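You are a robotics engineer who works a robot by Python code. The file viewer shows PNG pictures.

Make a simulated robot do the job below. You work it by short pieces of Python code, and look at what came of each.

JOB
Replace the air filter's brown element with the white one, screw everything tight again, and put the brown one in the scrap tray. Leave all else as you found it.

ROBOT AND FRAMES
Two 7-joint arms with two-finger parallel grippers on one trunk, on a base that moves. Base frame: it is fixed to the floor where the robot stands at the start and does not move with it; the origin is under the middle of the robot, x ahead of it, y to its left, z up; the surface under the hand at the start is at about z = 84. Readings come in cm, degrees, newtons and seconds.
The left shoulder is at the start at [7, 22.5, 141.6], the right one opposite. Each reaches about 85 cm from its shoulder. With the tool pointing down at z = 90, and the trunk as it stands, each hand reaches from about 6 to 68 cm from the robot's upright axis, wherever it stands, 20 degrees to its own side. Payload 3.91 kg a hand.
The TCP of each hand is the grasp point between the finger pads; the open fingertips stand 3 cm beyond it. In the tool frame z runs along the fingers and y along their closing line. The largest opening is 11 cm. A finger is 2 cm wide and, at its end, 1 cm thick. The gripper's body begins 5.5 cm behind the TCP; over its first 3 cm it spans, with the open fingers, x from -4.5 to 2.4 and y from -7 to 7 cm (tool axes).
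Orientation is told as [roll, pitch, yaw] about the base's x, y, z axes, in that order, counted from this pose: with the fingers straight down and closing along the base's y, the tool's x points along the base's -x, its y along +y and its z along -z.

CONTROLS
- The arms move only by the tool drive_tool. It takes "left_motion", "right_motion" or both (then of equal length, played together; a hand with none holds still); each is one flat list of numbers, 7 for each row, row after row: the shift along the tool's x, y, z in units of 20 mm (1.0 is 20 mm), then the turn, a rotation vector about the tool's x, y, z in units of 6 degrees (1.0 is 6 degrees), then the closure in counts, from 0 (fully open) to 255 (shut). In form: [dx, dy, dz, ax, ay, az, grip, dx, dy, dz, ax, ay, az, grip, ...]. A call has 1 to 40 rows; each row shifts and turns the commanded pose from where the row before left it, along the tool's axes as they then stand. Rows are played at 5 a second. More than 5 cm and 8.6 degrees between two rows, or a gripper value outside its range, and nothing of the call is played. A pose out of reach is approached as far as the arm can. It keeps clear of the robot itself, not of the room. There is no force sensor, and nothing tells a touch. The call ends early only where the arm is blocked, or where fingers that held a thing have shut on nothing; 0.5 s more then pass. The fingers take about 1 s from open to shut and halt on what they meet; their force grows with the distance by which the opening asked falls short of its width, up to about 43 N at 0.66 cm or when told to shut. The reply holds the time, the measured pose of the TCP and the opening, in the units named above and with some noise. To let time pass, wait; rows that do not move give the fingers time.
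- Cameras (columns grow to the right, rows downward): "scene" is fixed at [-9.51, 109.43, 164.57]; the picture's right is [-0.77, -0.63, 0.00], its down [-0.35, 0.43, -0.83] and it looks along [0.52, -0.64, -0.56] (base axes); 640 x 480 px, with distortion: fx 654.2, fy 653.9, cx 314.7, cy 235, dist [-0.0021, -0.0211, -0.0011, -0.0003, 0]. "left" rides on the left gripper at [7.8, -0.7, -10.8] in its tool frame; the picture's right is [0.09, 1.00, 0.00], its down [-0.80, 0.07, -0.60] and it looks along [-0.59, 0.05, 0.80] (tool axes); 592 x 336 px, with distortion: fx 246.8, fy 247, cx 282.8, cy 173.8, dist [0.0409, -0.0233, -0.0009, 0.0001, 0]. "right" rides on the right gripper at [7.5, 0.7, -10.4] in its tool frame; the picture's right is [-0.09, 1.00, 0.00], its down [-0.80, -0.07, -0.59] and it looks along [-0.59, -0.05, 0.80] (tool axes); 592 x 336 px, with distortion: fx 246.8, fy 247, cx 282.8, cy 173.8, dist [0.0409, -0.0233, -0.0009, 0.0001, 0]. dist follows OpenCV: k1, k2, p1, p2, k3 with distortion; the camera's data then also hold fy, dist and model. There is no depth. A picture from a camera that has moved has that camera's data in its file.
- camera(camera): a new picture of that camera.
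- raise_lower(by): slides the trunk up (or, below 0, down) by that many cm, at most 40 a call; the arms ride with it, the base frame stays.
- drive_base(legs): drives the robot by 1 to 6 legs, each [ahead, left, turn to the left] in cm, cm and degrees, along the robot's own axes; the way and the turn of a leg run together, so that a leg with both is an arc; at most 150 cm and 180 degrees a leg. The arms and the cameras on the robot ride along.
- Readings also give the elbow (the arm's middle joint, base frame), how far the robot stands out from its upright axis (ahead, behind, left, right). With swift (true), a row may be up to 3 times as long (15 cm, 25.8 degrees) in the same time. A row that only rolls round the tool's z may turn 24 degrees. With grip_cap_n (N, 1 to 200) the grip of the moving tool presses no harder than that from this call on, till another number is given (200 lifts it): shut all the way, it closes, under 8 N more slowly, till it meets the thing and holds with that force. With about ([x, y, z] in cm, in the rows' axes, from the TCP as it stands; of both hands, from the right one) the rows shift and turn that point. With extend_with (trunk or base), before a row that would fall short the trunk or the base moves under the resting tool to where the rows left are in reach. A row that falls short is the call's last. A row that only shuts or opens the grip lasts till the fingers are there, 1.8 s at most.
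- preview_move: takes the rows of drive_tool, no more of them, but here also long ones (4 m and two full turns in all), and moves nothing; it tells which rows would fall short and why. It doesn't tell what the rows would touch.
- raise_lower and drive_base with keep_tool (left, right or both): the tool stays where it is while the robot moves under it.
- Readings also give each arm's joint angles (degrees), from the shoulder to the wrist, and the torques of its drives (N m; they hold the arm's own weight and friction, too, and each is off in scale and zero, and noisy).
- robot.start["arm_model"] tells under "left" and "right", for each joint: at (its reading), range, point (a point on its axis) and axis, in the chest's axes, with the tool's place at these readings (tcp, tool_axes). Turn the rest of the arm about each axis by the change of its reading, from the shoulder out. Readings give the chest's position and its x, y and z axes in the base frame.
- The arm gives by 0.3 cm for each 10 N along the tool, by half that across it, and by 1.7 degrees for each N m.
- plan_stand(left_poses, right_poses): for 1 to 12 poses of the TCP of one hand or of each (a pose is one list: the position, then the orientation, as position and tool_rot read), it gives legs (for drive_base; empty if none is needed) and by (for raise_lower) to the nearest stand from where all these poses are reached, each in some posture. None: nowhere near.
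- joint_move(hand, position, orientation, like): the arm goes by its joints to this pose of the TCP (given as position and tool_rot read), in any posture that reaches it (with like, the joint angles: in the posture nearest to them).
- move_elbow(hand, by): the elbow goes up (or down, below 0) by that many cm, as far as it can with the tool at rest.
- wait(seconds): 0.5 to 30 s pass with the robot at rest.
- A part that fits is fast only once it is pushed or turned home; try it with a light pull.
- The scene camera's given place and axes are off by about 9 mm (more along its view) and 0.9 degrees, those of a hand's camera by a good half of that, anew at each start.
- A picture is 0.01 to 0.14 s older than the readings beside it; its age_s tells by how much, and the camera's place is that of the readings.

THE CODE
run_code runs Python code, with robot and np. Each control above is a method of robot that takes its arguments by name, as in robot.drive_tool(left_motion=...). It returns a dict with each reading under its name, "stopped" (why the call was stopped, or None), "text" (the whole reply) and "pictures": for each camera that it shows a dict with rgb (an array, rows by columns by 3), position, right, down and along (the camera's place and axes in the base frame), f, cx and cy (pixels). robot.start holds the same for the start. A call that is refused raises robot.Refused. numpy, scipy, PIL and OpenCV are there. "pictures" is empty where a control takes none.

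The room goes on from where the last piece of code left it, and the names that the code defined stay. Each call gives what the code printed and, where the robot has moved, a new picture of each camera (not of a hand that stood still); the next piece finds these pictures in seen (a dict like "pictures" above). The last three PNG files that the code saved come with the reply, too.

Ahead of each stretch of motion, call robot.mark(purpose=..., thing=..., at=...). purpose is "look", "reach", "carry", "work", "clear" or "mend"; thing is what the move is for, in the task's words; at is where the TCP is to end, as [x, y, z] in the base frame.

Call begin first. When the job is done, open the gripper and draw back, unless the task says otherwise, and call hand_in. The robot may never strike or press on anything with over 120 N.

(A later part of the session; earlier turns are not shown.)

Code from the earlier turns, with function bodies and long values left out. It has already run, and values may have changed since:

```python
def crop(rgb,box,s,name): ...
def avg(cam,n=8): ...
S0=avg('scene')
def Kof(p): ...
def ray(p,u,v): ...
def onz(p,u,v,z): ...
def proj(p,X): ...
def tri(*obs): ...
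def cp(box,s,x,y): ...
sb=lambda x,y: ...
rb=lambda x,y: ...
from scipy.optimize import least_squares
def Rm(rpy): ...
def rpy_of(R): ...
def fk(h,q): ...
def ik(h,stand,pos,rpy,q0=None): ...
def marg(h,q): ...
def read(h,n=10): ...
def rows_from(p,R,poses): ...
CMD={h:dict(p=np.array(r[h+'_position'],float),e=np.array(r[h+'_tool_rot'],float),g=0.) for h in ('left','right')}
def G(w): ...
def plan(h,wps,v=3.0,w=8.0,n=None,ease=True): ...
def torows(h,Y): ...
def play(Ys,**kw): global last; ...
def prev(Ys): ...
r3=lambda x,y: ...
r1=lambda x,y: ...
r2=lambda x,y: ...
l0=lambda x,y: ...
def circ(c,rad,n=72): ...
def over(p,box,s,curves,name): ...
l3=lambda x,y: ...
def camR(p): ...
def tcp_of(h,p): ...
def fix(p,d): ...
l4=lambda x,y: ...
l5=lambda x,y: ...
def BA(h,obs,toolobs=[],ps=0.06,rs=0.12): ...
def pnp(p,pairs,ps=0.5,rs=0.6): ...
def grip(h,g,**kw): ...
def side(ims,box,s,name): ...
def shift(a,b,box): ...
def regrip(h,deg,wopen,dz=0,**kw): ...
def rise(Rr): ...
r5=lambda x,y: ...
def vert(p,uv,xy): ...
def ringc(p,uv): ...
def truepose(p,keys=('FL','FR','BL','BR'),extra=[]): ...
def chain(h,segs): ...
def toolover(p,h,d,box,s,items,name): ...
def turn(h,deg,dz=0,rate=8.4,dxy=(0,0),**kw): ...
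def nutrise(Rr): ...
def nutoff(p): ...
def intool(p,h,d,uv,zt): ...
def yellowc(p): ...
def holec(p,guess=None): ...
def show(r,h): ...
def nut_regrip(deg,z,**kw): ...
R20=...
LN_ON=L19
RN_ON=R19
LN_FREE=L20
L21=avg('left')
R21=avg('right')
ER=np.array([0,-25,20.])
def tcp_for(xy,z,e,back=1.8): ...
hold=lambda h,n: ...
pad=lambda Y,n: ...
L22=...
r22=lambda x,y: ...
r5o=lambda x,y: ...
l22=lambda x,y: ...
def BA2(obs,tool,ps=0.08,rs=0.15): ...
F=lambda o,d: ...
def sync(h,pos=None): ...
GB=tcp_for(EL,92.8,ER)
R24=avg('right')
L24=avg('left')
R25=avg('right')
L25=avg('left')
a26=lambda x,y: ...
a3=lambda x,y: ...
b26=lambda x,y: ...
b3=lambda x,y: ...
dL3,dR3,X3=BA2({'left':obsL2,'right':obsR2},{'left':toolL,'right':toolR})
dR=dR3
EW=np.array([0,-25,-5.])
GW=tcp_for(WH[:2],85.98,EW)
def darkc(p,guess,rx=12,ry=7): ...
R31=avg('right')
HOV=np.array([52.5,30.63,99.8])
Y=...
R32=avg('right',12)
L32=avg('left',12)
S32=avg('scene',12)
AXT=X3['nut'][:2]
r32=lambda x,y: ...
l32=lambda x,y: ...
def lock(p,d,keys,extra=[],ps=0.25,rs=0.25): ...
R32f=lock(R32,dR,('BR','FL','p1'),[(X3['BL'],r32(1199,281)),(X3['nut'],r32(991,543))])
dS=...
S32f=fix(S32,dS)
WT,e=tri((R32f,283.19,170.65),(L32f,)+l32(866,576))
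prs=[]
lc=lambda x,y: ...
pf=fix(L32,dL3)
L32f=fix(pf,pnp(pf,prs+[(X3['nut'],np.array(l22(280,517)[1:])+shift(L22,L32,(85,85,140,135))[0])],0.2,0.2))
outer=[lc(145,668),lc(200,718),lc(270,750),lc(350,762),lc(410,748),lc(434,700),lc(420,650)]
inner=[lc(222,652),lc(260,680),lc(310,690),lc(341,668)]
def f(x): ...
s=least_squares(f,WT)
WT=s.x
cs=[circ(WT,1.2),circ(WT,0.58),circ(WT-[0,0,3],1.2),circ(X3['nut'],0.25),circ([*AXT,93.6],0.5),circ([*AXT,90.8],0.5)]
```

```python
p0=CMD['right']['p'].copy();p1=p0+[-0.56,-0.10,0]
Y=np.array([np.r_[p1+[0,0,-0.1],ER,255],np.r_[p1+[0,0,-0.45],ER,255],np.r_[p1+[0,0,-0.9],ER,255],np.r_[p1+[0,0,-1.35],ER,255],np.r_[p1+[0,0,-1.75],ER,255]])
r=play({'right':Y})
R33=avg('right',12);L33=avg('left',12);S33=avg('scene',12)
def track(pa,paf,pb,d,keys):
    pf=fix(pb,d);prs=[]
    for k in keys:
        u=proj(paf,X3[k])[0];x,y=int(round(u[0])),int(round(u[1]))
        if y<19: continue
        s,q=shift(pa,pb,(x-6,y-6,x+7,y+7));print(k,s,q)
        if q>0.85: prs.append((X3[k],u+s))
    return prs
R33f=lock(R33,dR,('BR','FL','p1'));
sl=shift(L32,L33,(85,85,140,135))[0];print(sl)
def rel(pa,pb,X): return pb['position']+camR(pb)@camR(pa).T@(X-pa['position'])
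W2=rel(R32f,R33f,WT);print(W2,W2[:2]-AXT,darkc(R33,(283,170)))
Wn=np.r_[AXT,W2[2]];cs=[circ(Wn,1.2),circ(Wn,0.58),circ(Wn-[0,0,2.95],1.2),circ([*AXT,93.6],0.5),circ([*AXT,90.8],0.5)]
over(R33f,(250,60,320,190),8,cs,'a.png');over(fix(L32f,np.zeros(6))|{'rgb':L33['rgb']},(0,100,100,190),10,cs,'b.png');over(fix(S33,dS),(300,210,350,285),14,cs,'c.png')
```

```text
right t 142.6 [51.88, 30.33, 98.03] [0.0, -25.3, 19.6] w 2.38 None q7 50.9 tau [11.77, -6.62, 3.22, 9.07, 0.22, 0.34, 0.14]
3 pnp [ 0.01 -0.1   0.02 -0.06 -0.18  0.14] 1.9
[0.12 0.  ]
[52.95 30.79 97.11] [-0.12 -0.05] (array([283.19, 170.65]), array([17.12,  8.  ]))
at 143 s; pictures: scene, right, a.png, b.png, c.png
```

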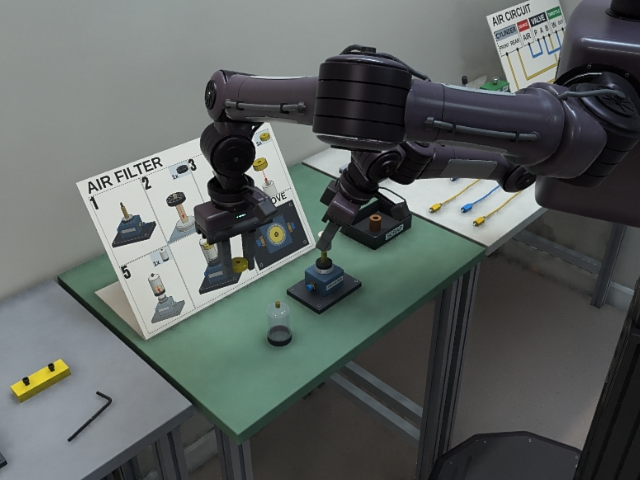

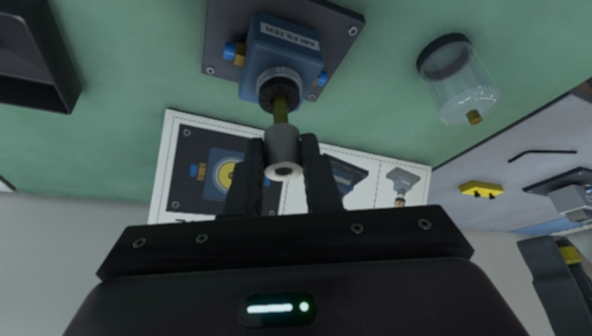

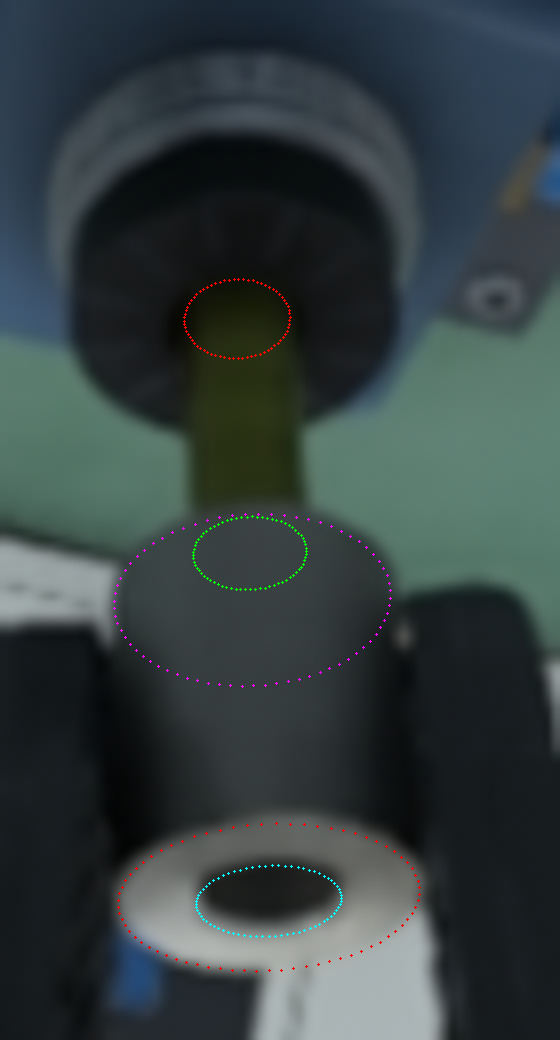

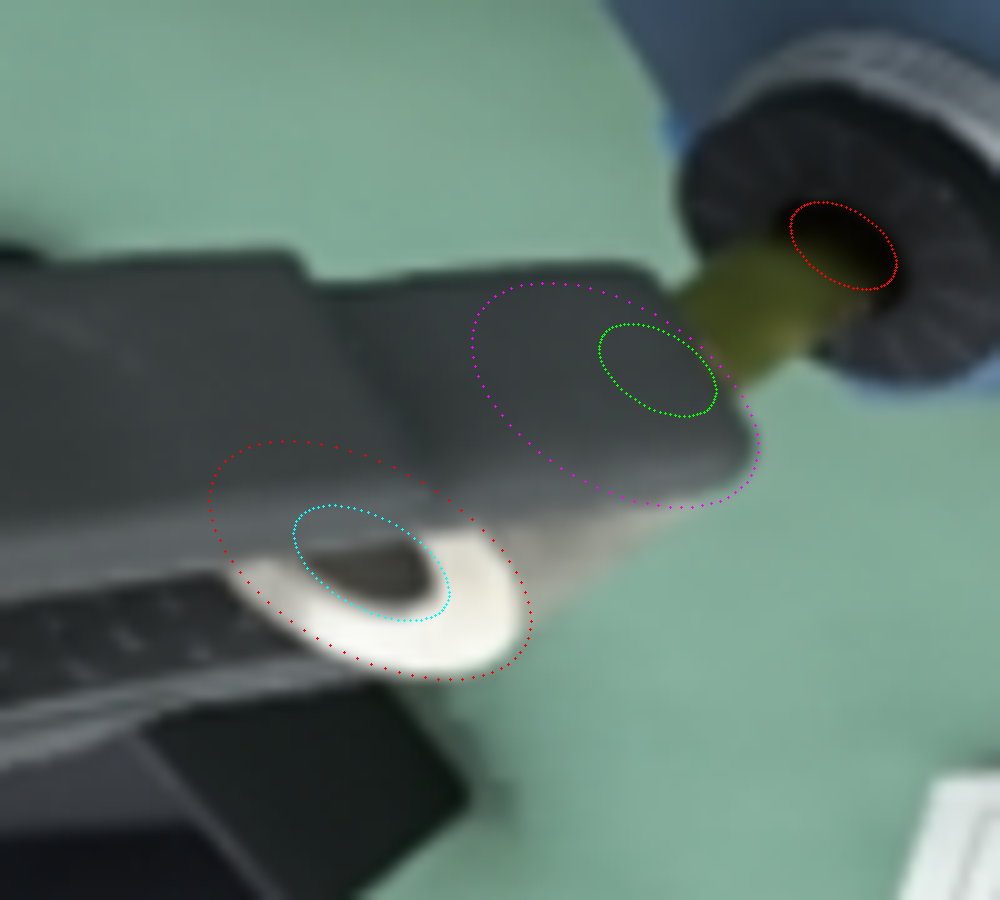

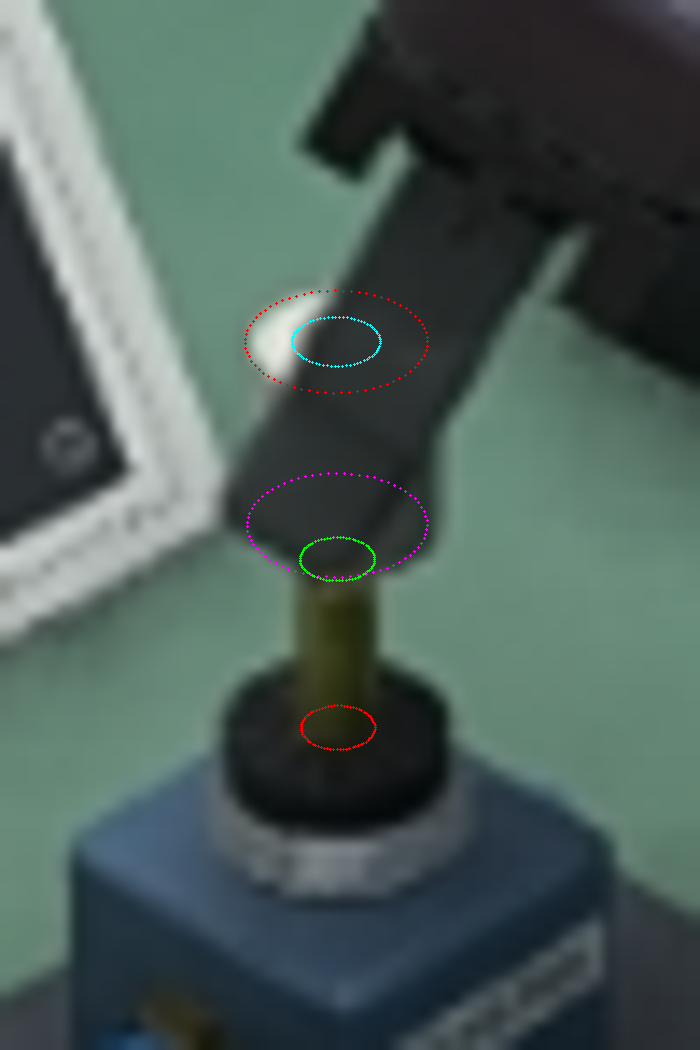

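```python
p1=CMD['right']['p']+[0.11,0.03,0]
r=play({'right':np.array([np.r_[p1+[0,0,-z],ER,255] for z in (0.15,0.45,0.8,1.15)])})
R34=avg('right');s,q=shift(R33,R34,(262,158,304,184));print(s,q)
if np.abs(s).max()<0.7:
    r=play({'right':np.array([np.r_[p1+[0,0,-z],ER,255] for z in (1.6,2.2,2.75,3.15,3.36)])})
    R35=avg('right');L35=avg('left');print(shift(R33,R35,(262,158,304,184)))
    side([R24,R35],(235,70,330,200),7,'a.png');side([L24,L35],(0,70,130,190),5.5,'b.png')
else: side([R33,R34],(235,70,330,200),7,'a.png')
```

```text
right t 143.8 [52.02, 30.5, 96.86] [0.0, -25.3, 19.7] w 2.38 None q7 51.2 tau [11.46, -6.38, 2.83, 9.58, 0.27, 0.27, 0.17]
[0.12 0.  ] 0.99
right t 145.2 [51.89, 30.45, 94.63] [0.0, -25.3, 19.6] w 2.38 None q7 52.0 tau [11.54, -5.95, 3.1, 9.55, 0.26, 0.2, 0.22]
(array([ 0.  , -0.12]), 0.92)
at 145 s; pictures: scene, right, a.png, b.png
```

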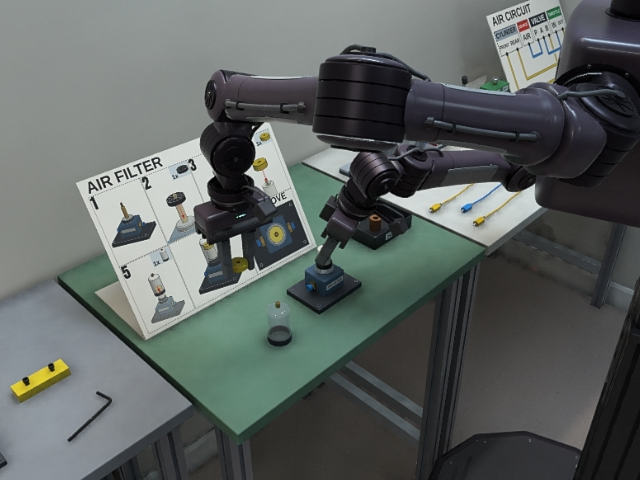

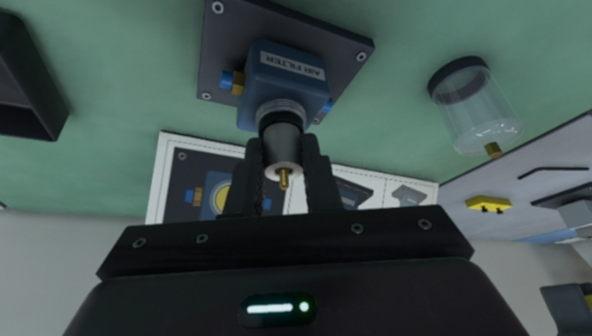

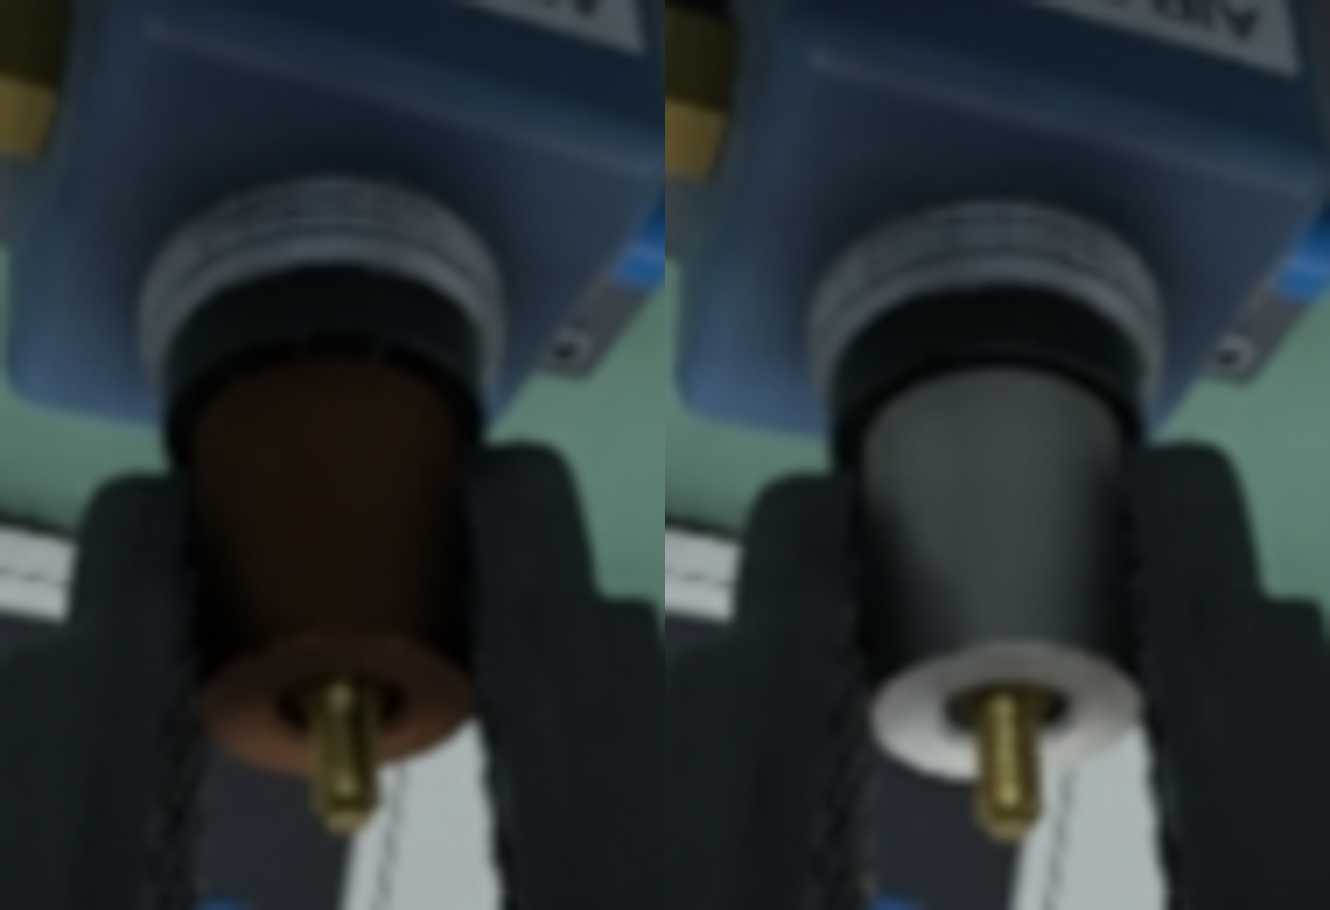

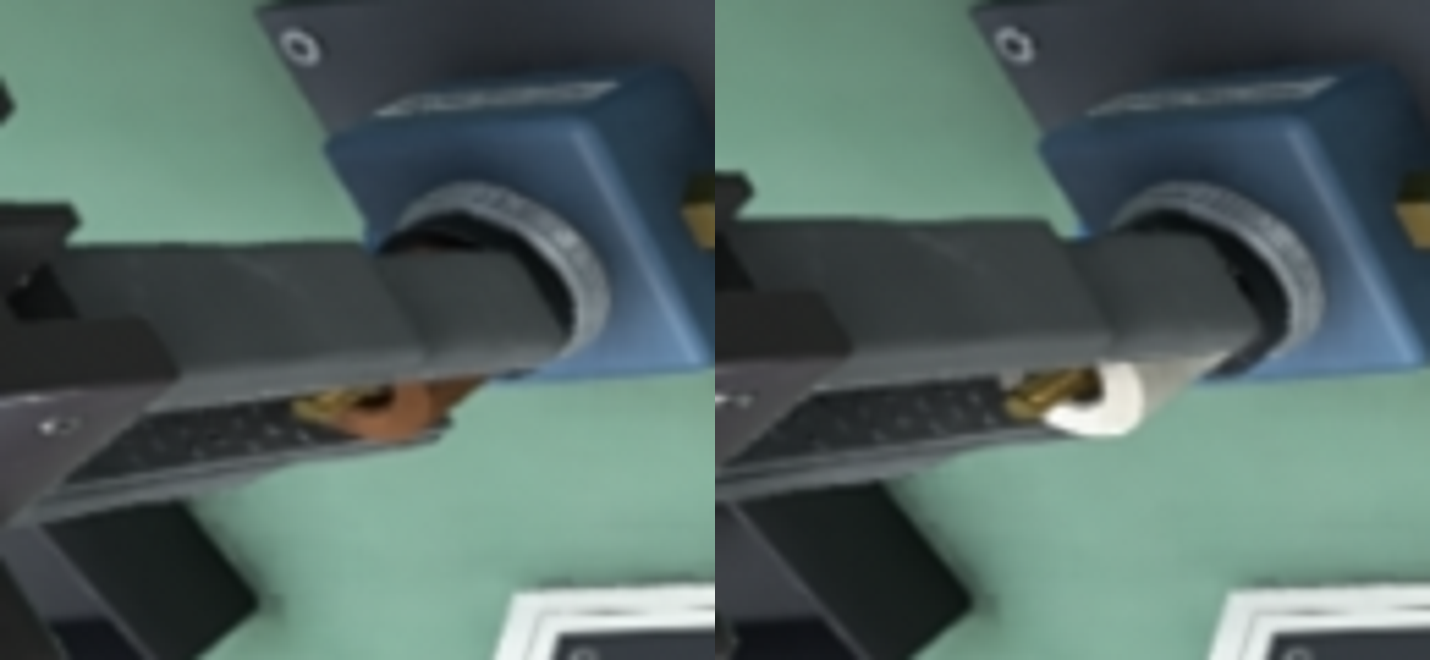

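```python
robot.mark(purpose='clear',thing='white element',at=[47.1,8.9,98.2])
r=grip('right',G(4.6));R36=avg('right');print(shift(R35,R36,(262,158,304,184)))
sync('right');sync('left');print(CMD)
pr=CMD['right']['p']
YR=plan('right',[(pr+[-1.2,-0.4,4.6],ER,G(5.2)),([49,24,100],[0,-25,17],G(8)),([47.1,8.9,98.2],[0.2,-24.9,7.05],0)],v=2.4)
YL=np.vstack([hold('left',5),plan('left',[([53.05,34,101.2],[0,0,14],255),([53.07,30.8,98.4],[0,0,18.5],255)],v=2.4)])
n=max(len(YL),len(YR));YL,YR=pad(YL,n),pad(YR,n);print(np.linalg.norm(YL[:,:3]-YR[:,:3],axis=1))
t=robot.preview_move(left_motion=torows('left',YL),right_motion=torows('right',YR))['text'];print(t)
if t.startswith('every'):
    robot.mark(purpose='carry',thing='yellow nut',at=[53.07,30.8,98.4])
    r=play({'left':YL,'right':YR})
    L37=avg('left');R37=avg('right');S37=avg('scene');q,t,Rt=truepose(L37,('BR','FR','FL'));print(holec(L37),holec(L21))
    side([L21,L37],(200,10,370,200),4.2,'a.png');side([R21,R37],(450,90,570,220),6,'b.png');crop(S37['rgb'],(300,210,350,285),14,'c.png')
```

```text
right t 145.9 [52.12, 30.44, 94.54] [0.0, -25.3, 19.6] w 4.58 None q7 51.9 tau [11.73, -7.26, 3.17, 9.42, 0.21, 0.27, 0.17]
(array([ 0.  , -0.38]), 0.87)
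{'left': {'p': array([ 53.55,  52.08, 103.88]), 'e': array([  0.09,  -0.09, -15.46]), 'g': np.float64(255.0)}, 'right': {'p': array([52.12, 30.44, 94.54]), 'e': array([  0.  , -25.21,  19.72]), 'g': np.float64(148.36363636363635)}}
[23.23 22.71 23.23 25.28 27.44 28.52 28.5  28.48 28.46 28.45 28.43 28.4  27.28 25.16 23.46 22.7 ]
every row is in reach
left t 150.2 [52.87, 30.79, 98.39] [-0.2, 0.1, 18.3] w 2.86 None q7 164.3 tau [21.42, 2.08, 5.73, -2.5, -0.15, 0.05, -0.2]
right t 150.2 [47.32, 9.06, 98.05] [0.2, -25.0, 7.3] w 10.8 None q7 51.9 tau [6.27, 1.76, 2.81, 8.66, 0.13, 0.26, 0.17]
pnp [-0.16  0.06 -0.01 -0.   -0.02  0.02] 0.5
  true tcp [52.95 30.72 98.45] [-0.29  0.27 18.32]
(array([281.15, 160.51]), 74.2109375) (array([281.06, 160.04]), 79.3046875)
at 150 s; pictures: scene, right, left, a.png, b.png, c.png
```

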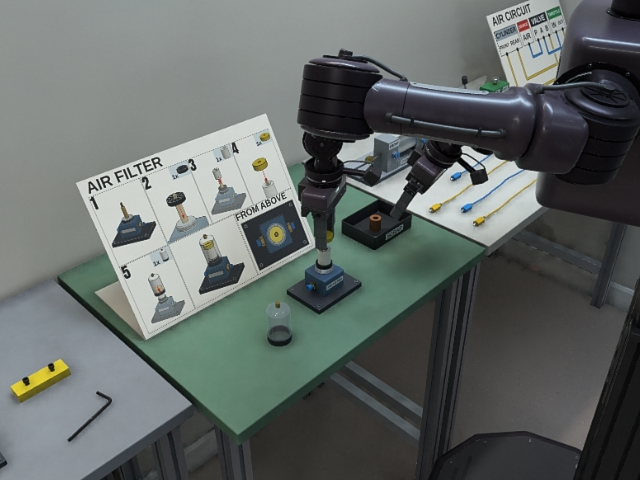

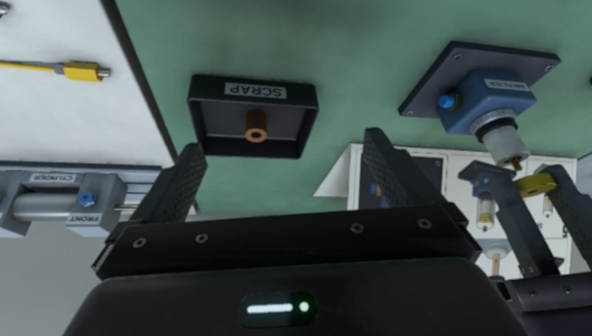

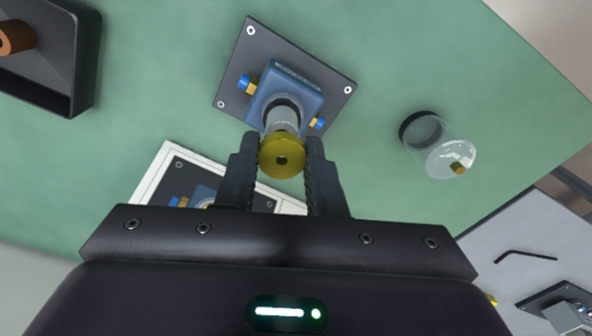

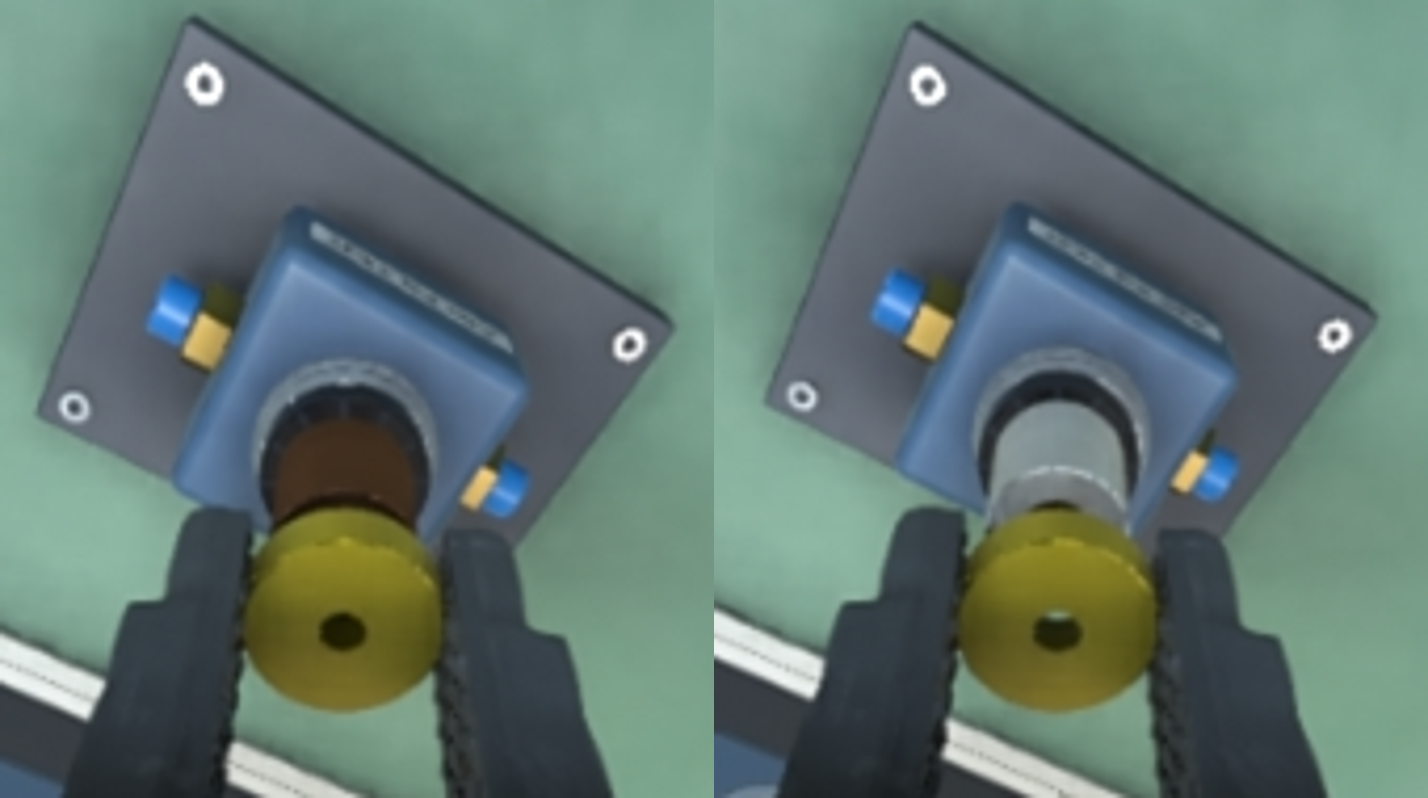

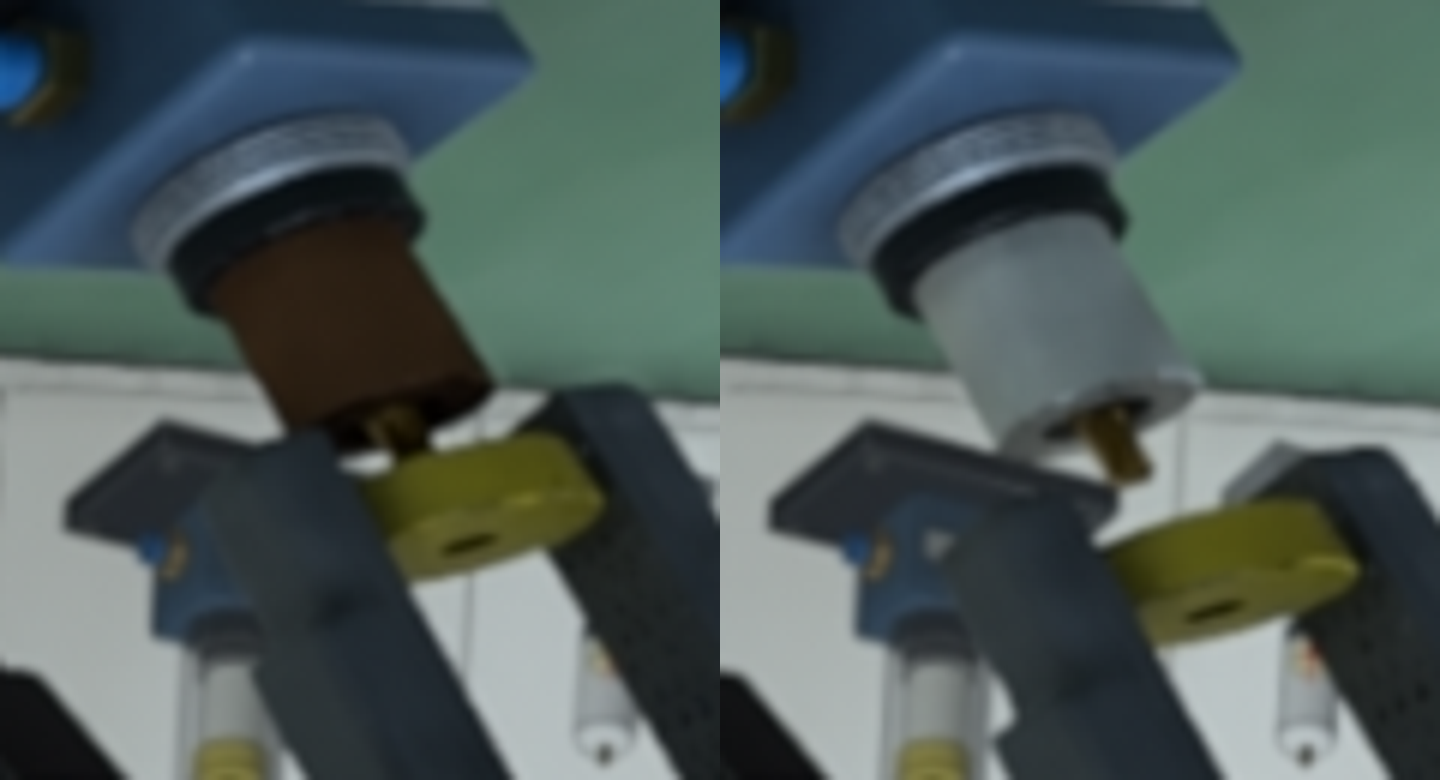

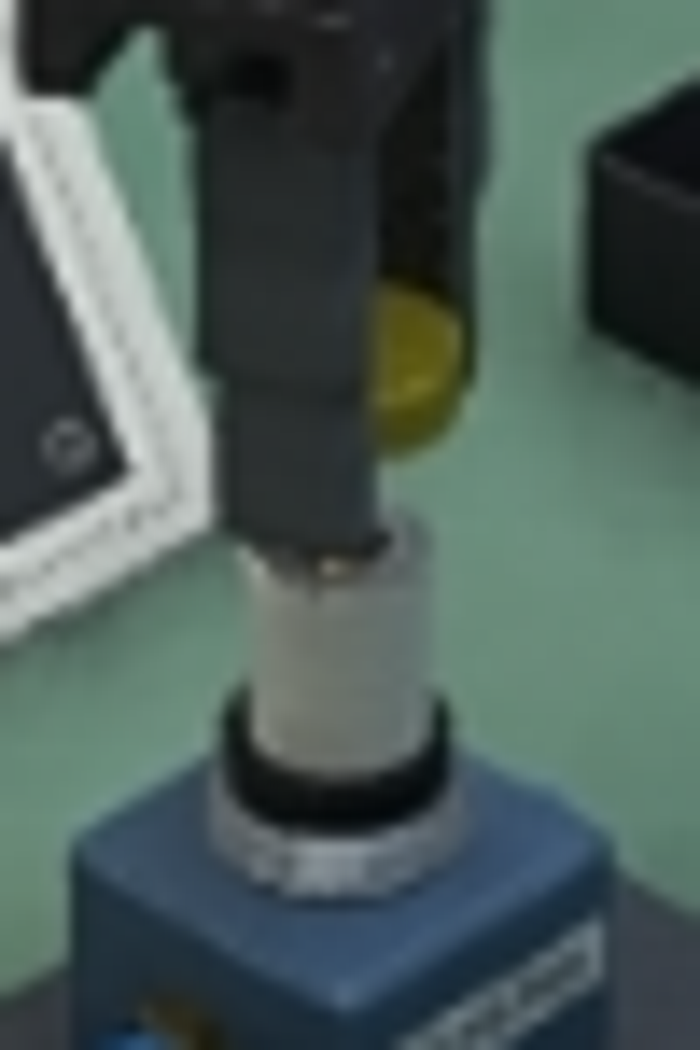

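```python
robot.mark(purpose='carry',thing='yellow nut',at=[53.06,30.79,96.6])
CMD['left']['p']=np.array([52.95,30.72,98.45])
r=play({'left':plan('left',[([53.06,30.79,97.55],[0,0,18.5],255)],v=0.45,ease=False)})
L38=avg('left');R38=avg('right');q,t,Rt=truepose(L38,('BR','FR','FL'))
print(shift(L21,L38,(255,60,325,100)),shift(R21,R38,(440,70,540,100)),shift(R21,R38,(517,162,548,186)))
side([L21,L38],(230,70,330,190),7,'a.png');side([R21,R38],(450,90,570,220),6,'b.png')
```

```text
left t 151.2 [52.82, 30.8, 97.43] [-0.2, 0.1, 18.3] w 2.86 None q7 164.0 tau [20.88, 1.26, 5.76, -2.59, -0.15, -0.06, -0.17]
pnp [-0.02  0.04 -0.12  0.    0.   -0.  ] 0.4
  true tcp [52.93 30.79 97.61] [-0.39  0.4  18.13]
(array([-0.12,  1.5 ]), 0.99) (array([-2.  , -0.12]), 1.0) (array([-0.38,  2.  ]), 0.94)
at 151 s; pictures: scene, left, a.png, b.png
```

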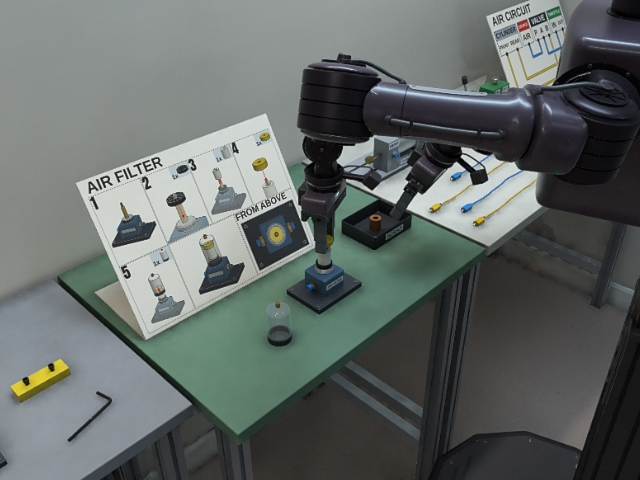

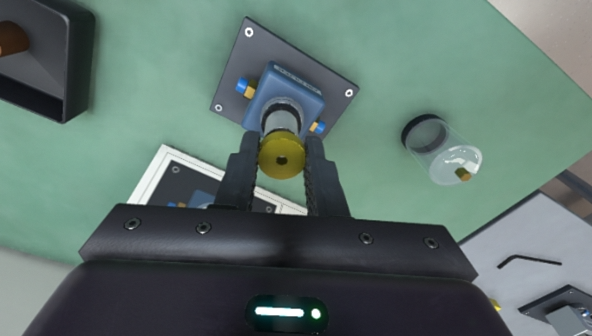

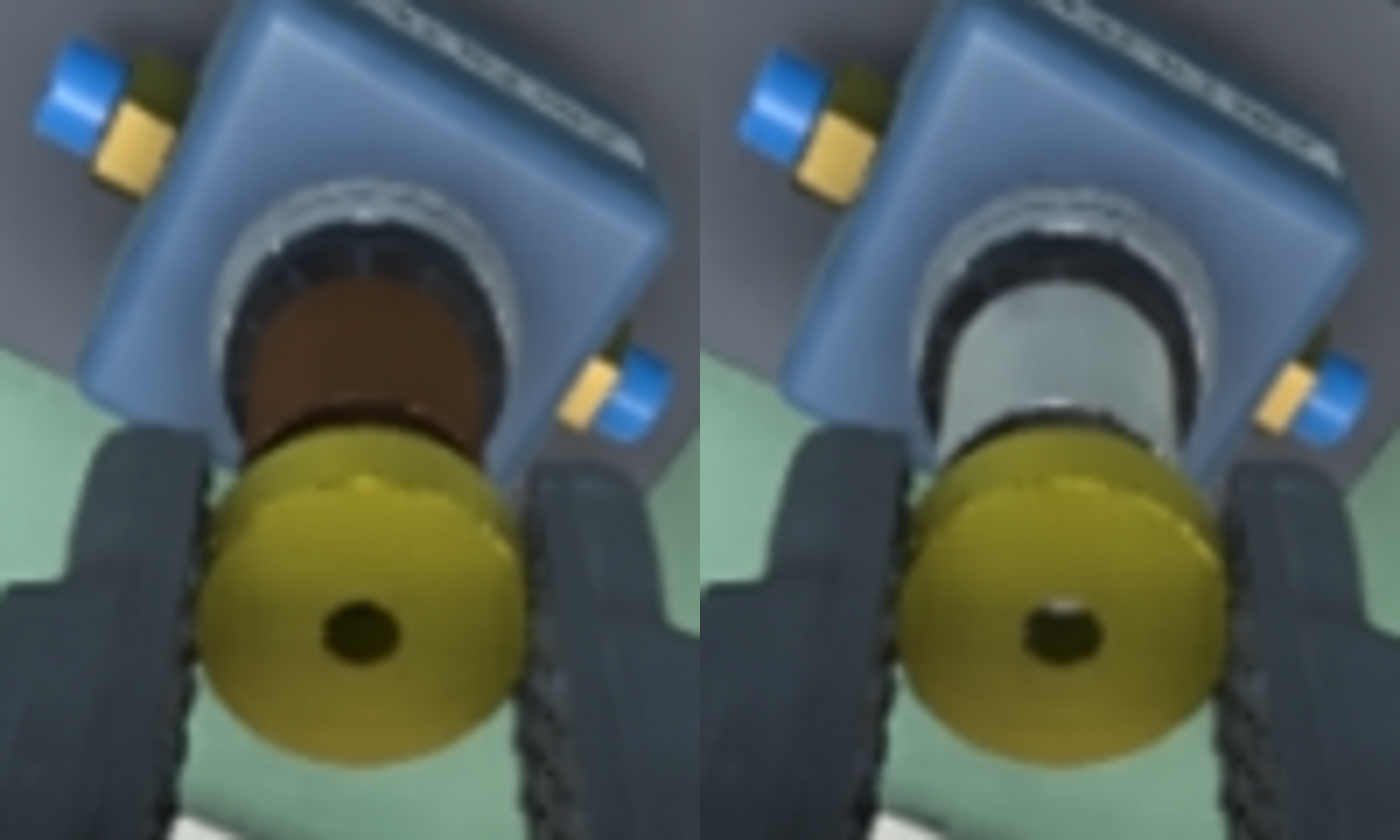

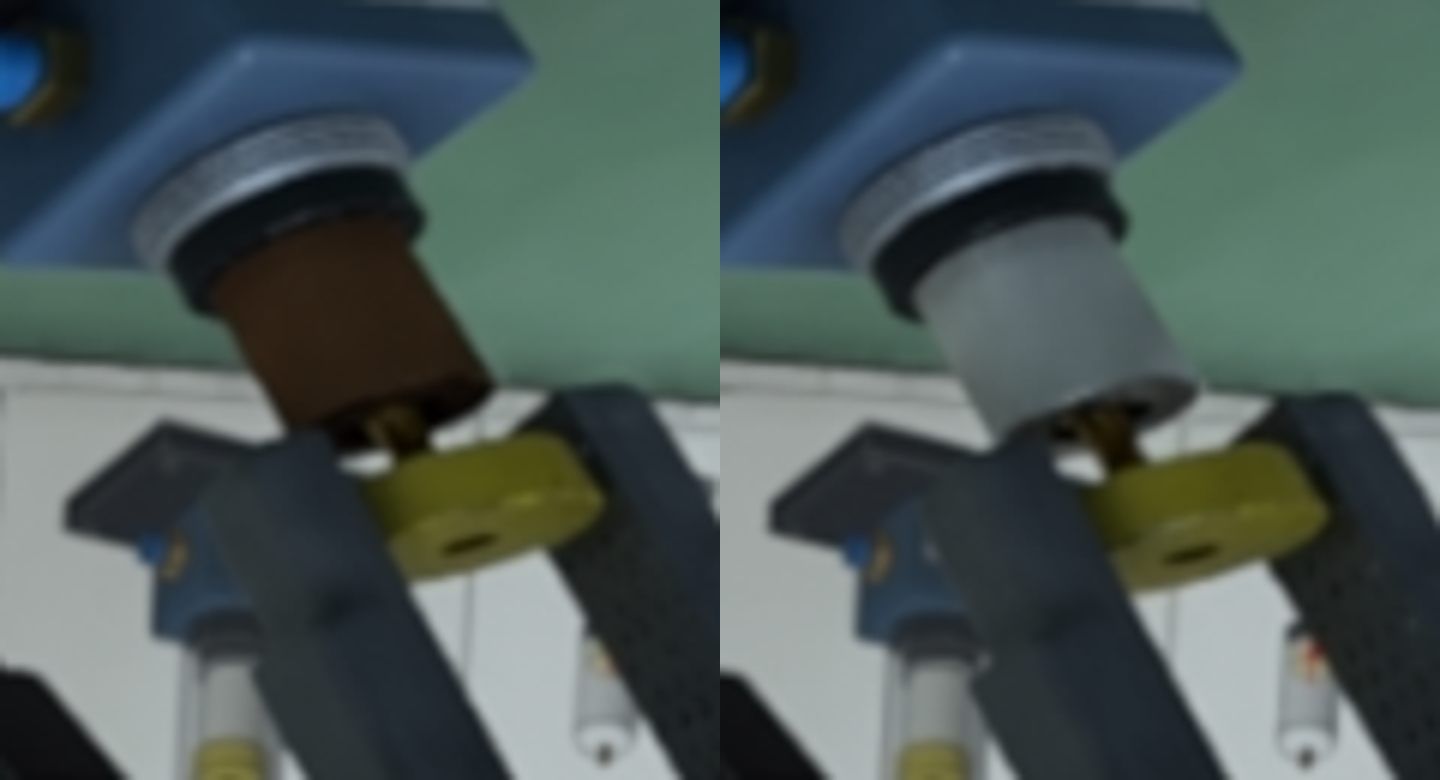

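```python
CMD['left']['p']=np.array([52.93,30.79,97.6])
r=play({'left':plan('left',[([53.06,30.79,97.48],[0,0,18.5],255)])})
L39=avg('left');q,t,Rt=truepose(L39,('BR','FR','FL'));print(shift(L21,L39,(255,60,325,100)))
if np.linalg.norm(t[:2]-[53.06,30.79])<0.075:
    r=play({'left':plan('left',[([53.06,30.79,96.75],[0,0,18.5],255)],v=0.2,ease=False)})
    L40=avg('left');R40=avg('right');q,t,Rt=truepose(L40,('BR','FR','FL'));print(holec(L40),nutrise(R40))
    side([LN_FREE,L40],(230,70,330,190),7,'a.png');side([R20,R40],(450,90,570,220),6,'b.png')
```

```text
left t 151.7 [52.98, 30.88, 97.45] [-0.2, 0.1, 18.3] w 2.86 None q7 163.6 tau [20.68, 1.17, 5.74, -2.96, -0.2, 0.02, -0.19]
pnp [-0.04  0.06  0.02 -0.    0.   -0.01] 0.1
  true tcp [53.14 30.86 97.48] [-0.26  0.32 18.24]
(array([-0.12, -1.25]), 0.99)
at 152 s; pictures: scene
```

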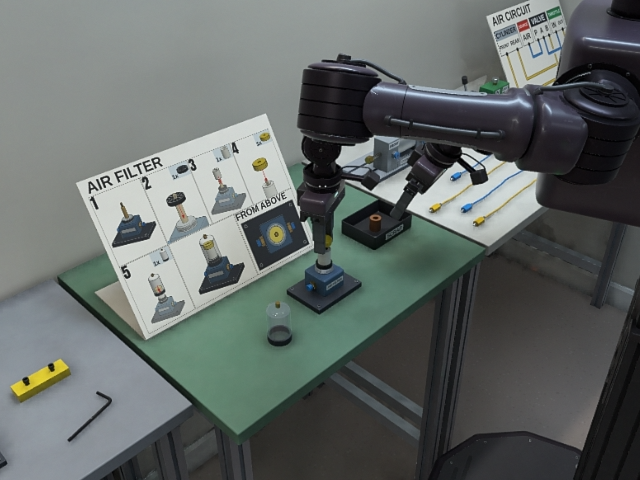

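```python
CMD['left']['p']=np.array([53.12,30.84,97.48])
r=play({'left':np.array([np.r_[53.06,30.79,z,0,0,18.5,255] for z in (97.4,97.25,97.1,96.95)])})
L40=avg('left');R40=avg('right');q,t,Rt=truepose(L40,('BR','FR','FL'));print(holec(L40),nutrise(R40),nutrise(R20))
side([LN_FREE,L40],(230,70,330,190),7,'a.png');side([R20,R40],(450,90,570,220),6,'b.png')
```

```text
left t 152.8 [53.04, 30.78, 96.92] [-0.2, 0.0, 18.3] w 2.86 None q7 163.8 tau [19.73, 0.91, 5.57, -1.68, -0.23, 0.29, -0.2]
pnp [ 0.03  0.14 -0.13 -0.    0.   -0.01] 0.3
  true tcp [53.04 30.8  97.02] [-0.3   0.23 18.23]
(array([281.35, 160.02]), 80.15625) (array([4.12, 7.75]), np.float64(0.74), 0.76) (array([4.12, 5.75]), np.float64(0.55), 0.92)
at 153 s; pictures: scene, left, a.png, b.png
```

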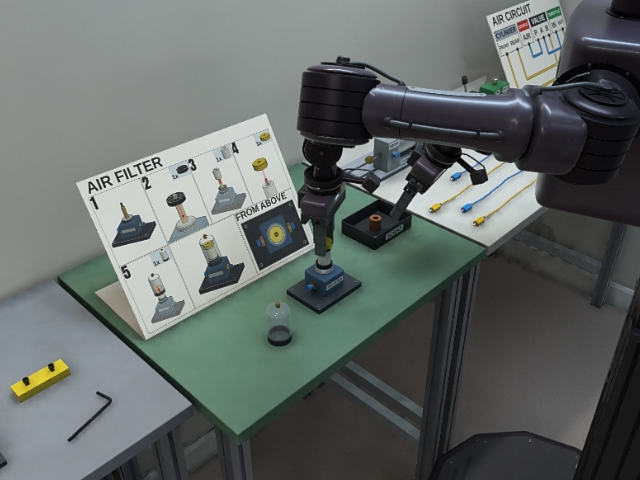

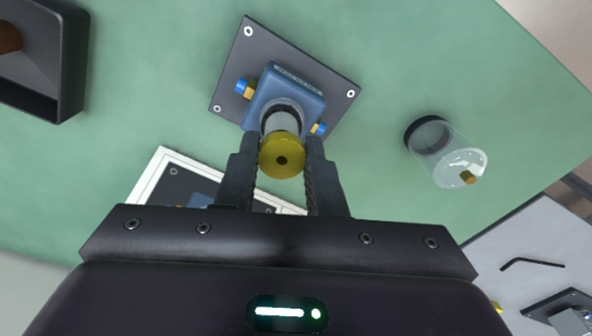

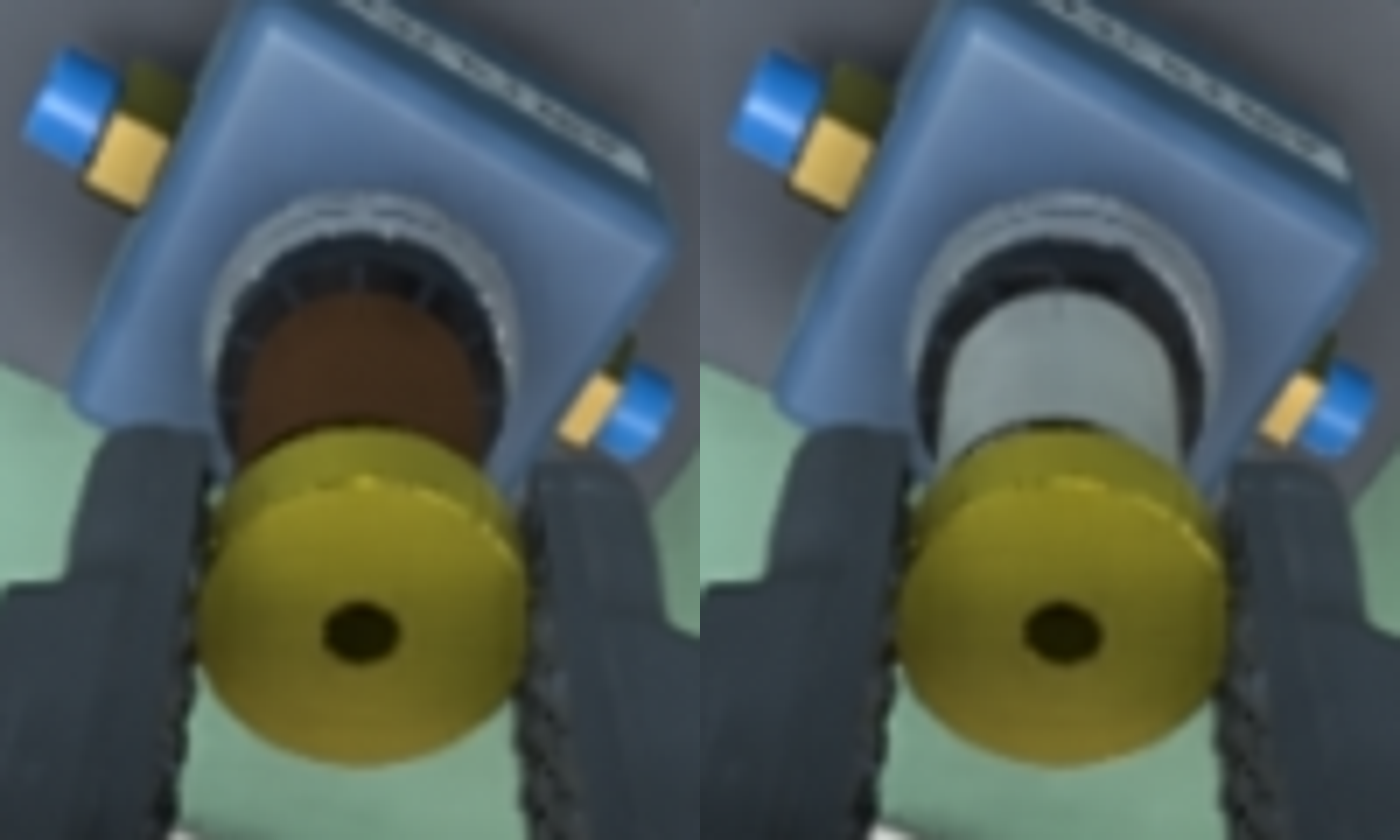

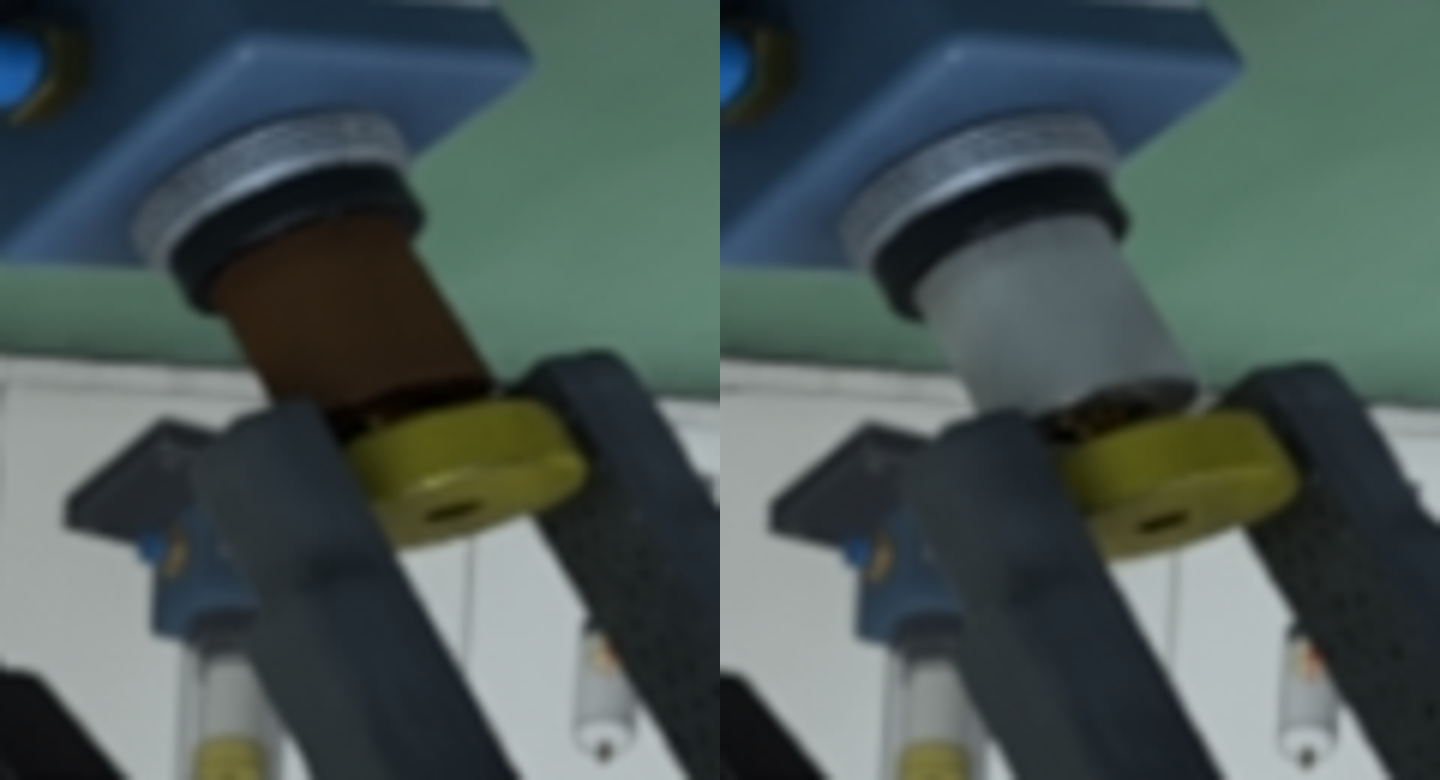

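```python
robot.mark(purpose='work',thing='yellow nut (screw on)',at=[53.06,30.79,96.3])
r=play({'left':np.array([np.r_[53.06,30.79,z,0,0,18.5,255] for z in (96.78,96.62,96.5)])})
R41=avg('right');L41=avg('left');q,t,Rt=truepose(L41,('BR','FR','FL'));print(nutrise(R41))
assert t[2]<96.86
r=turn('left',-334.5,-0.08,rate=14)
L42=avg('left');R42=avg('right');q,t,Rt=truepose(L42,('BR','FR','FL'));print(holec(L42),nutrise(R42))
side([LN_ON,L42],(230,70,330,190),7,'a.png');side([RN_ON,R41,R42],(470,110,560,200),5.5,'b.png')
```

```text
left t 153.8 [53.0, 30.89, 96.57] [-0.2, 0.0, 18.4] w 2.86 None q7 163.9 tau [19.77, 0.95, 5.54, -0.31, -0.3, 0.58, -0.12]
pnp [-0.02  0.13  0.01 -0.01 -0.01  0.01] 0.4
  true tcp [53.08 30.77 96.66] [-0.23  0.08 18.33]
(array([2.12, 5.12]), np.float64(0.49), 0.64)
left t 159.1 [53.08, 30.93, 96.44] [0.5, -0.2, 43.5] w 2.83 None q7 -161.8 tau [18.78, 0.77, 4.55, -2.47, 0.2, 0.57, -0.22]
pnp [-0.04  0.03  0.03  0.    0.02 -0.04] 0.6
  true tcp [53.09 30.79 96.58] [ 0.23  0.07 43.39]
(array([281.12, 160.52]), 69.046875) (array([2.38, 4.5 ]), np.float64(0.43), 0.76)
at 159 s; pictures: scene, left, a.png, b.png
```

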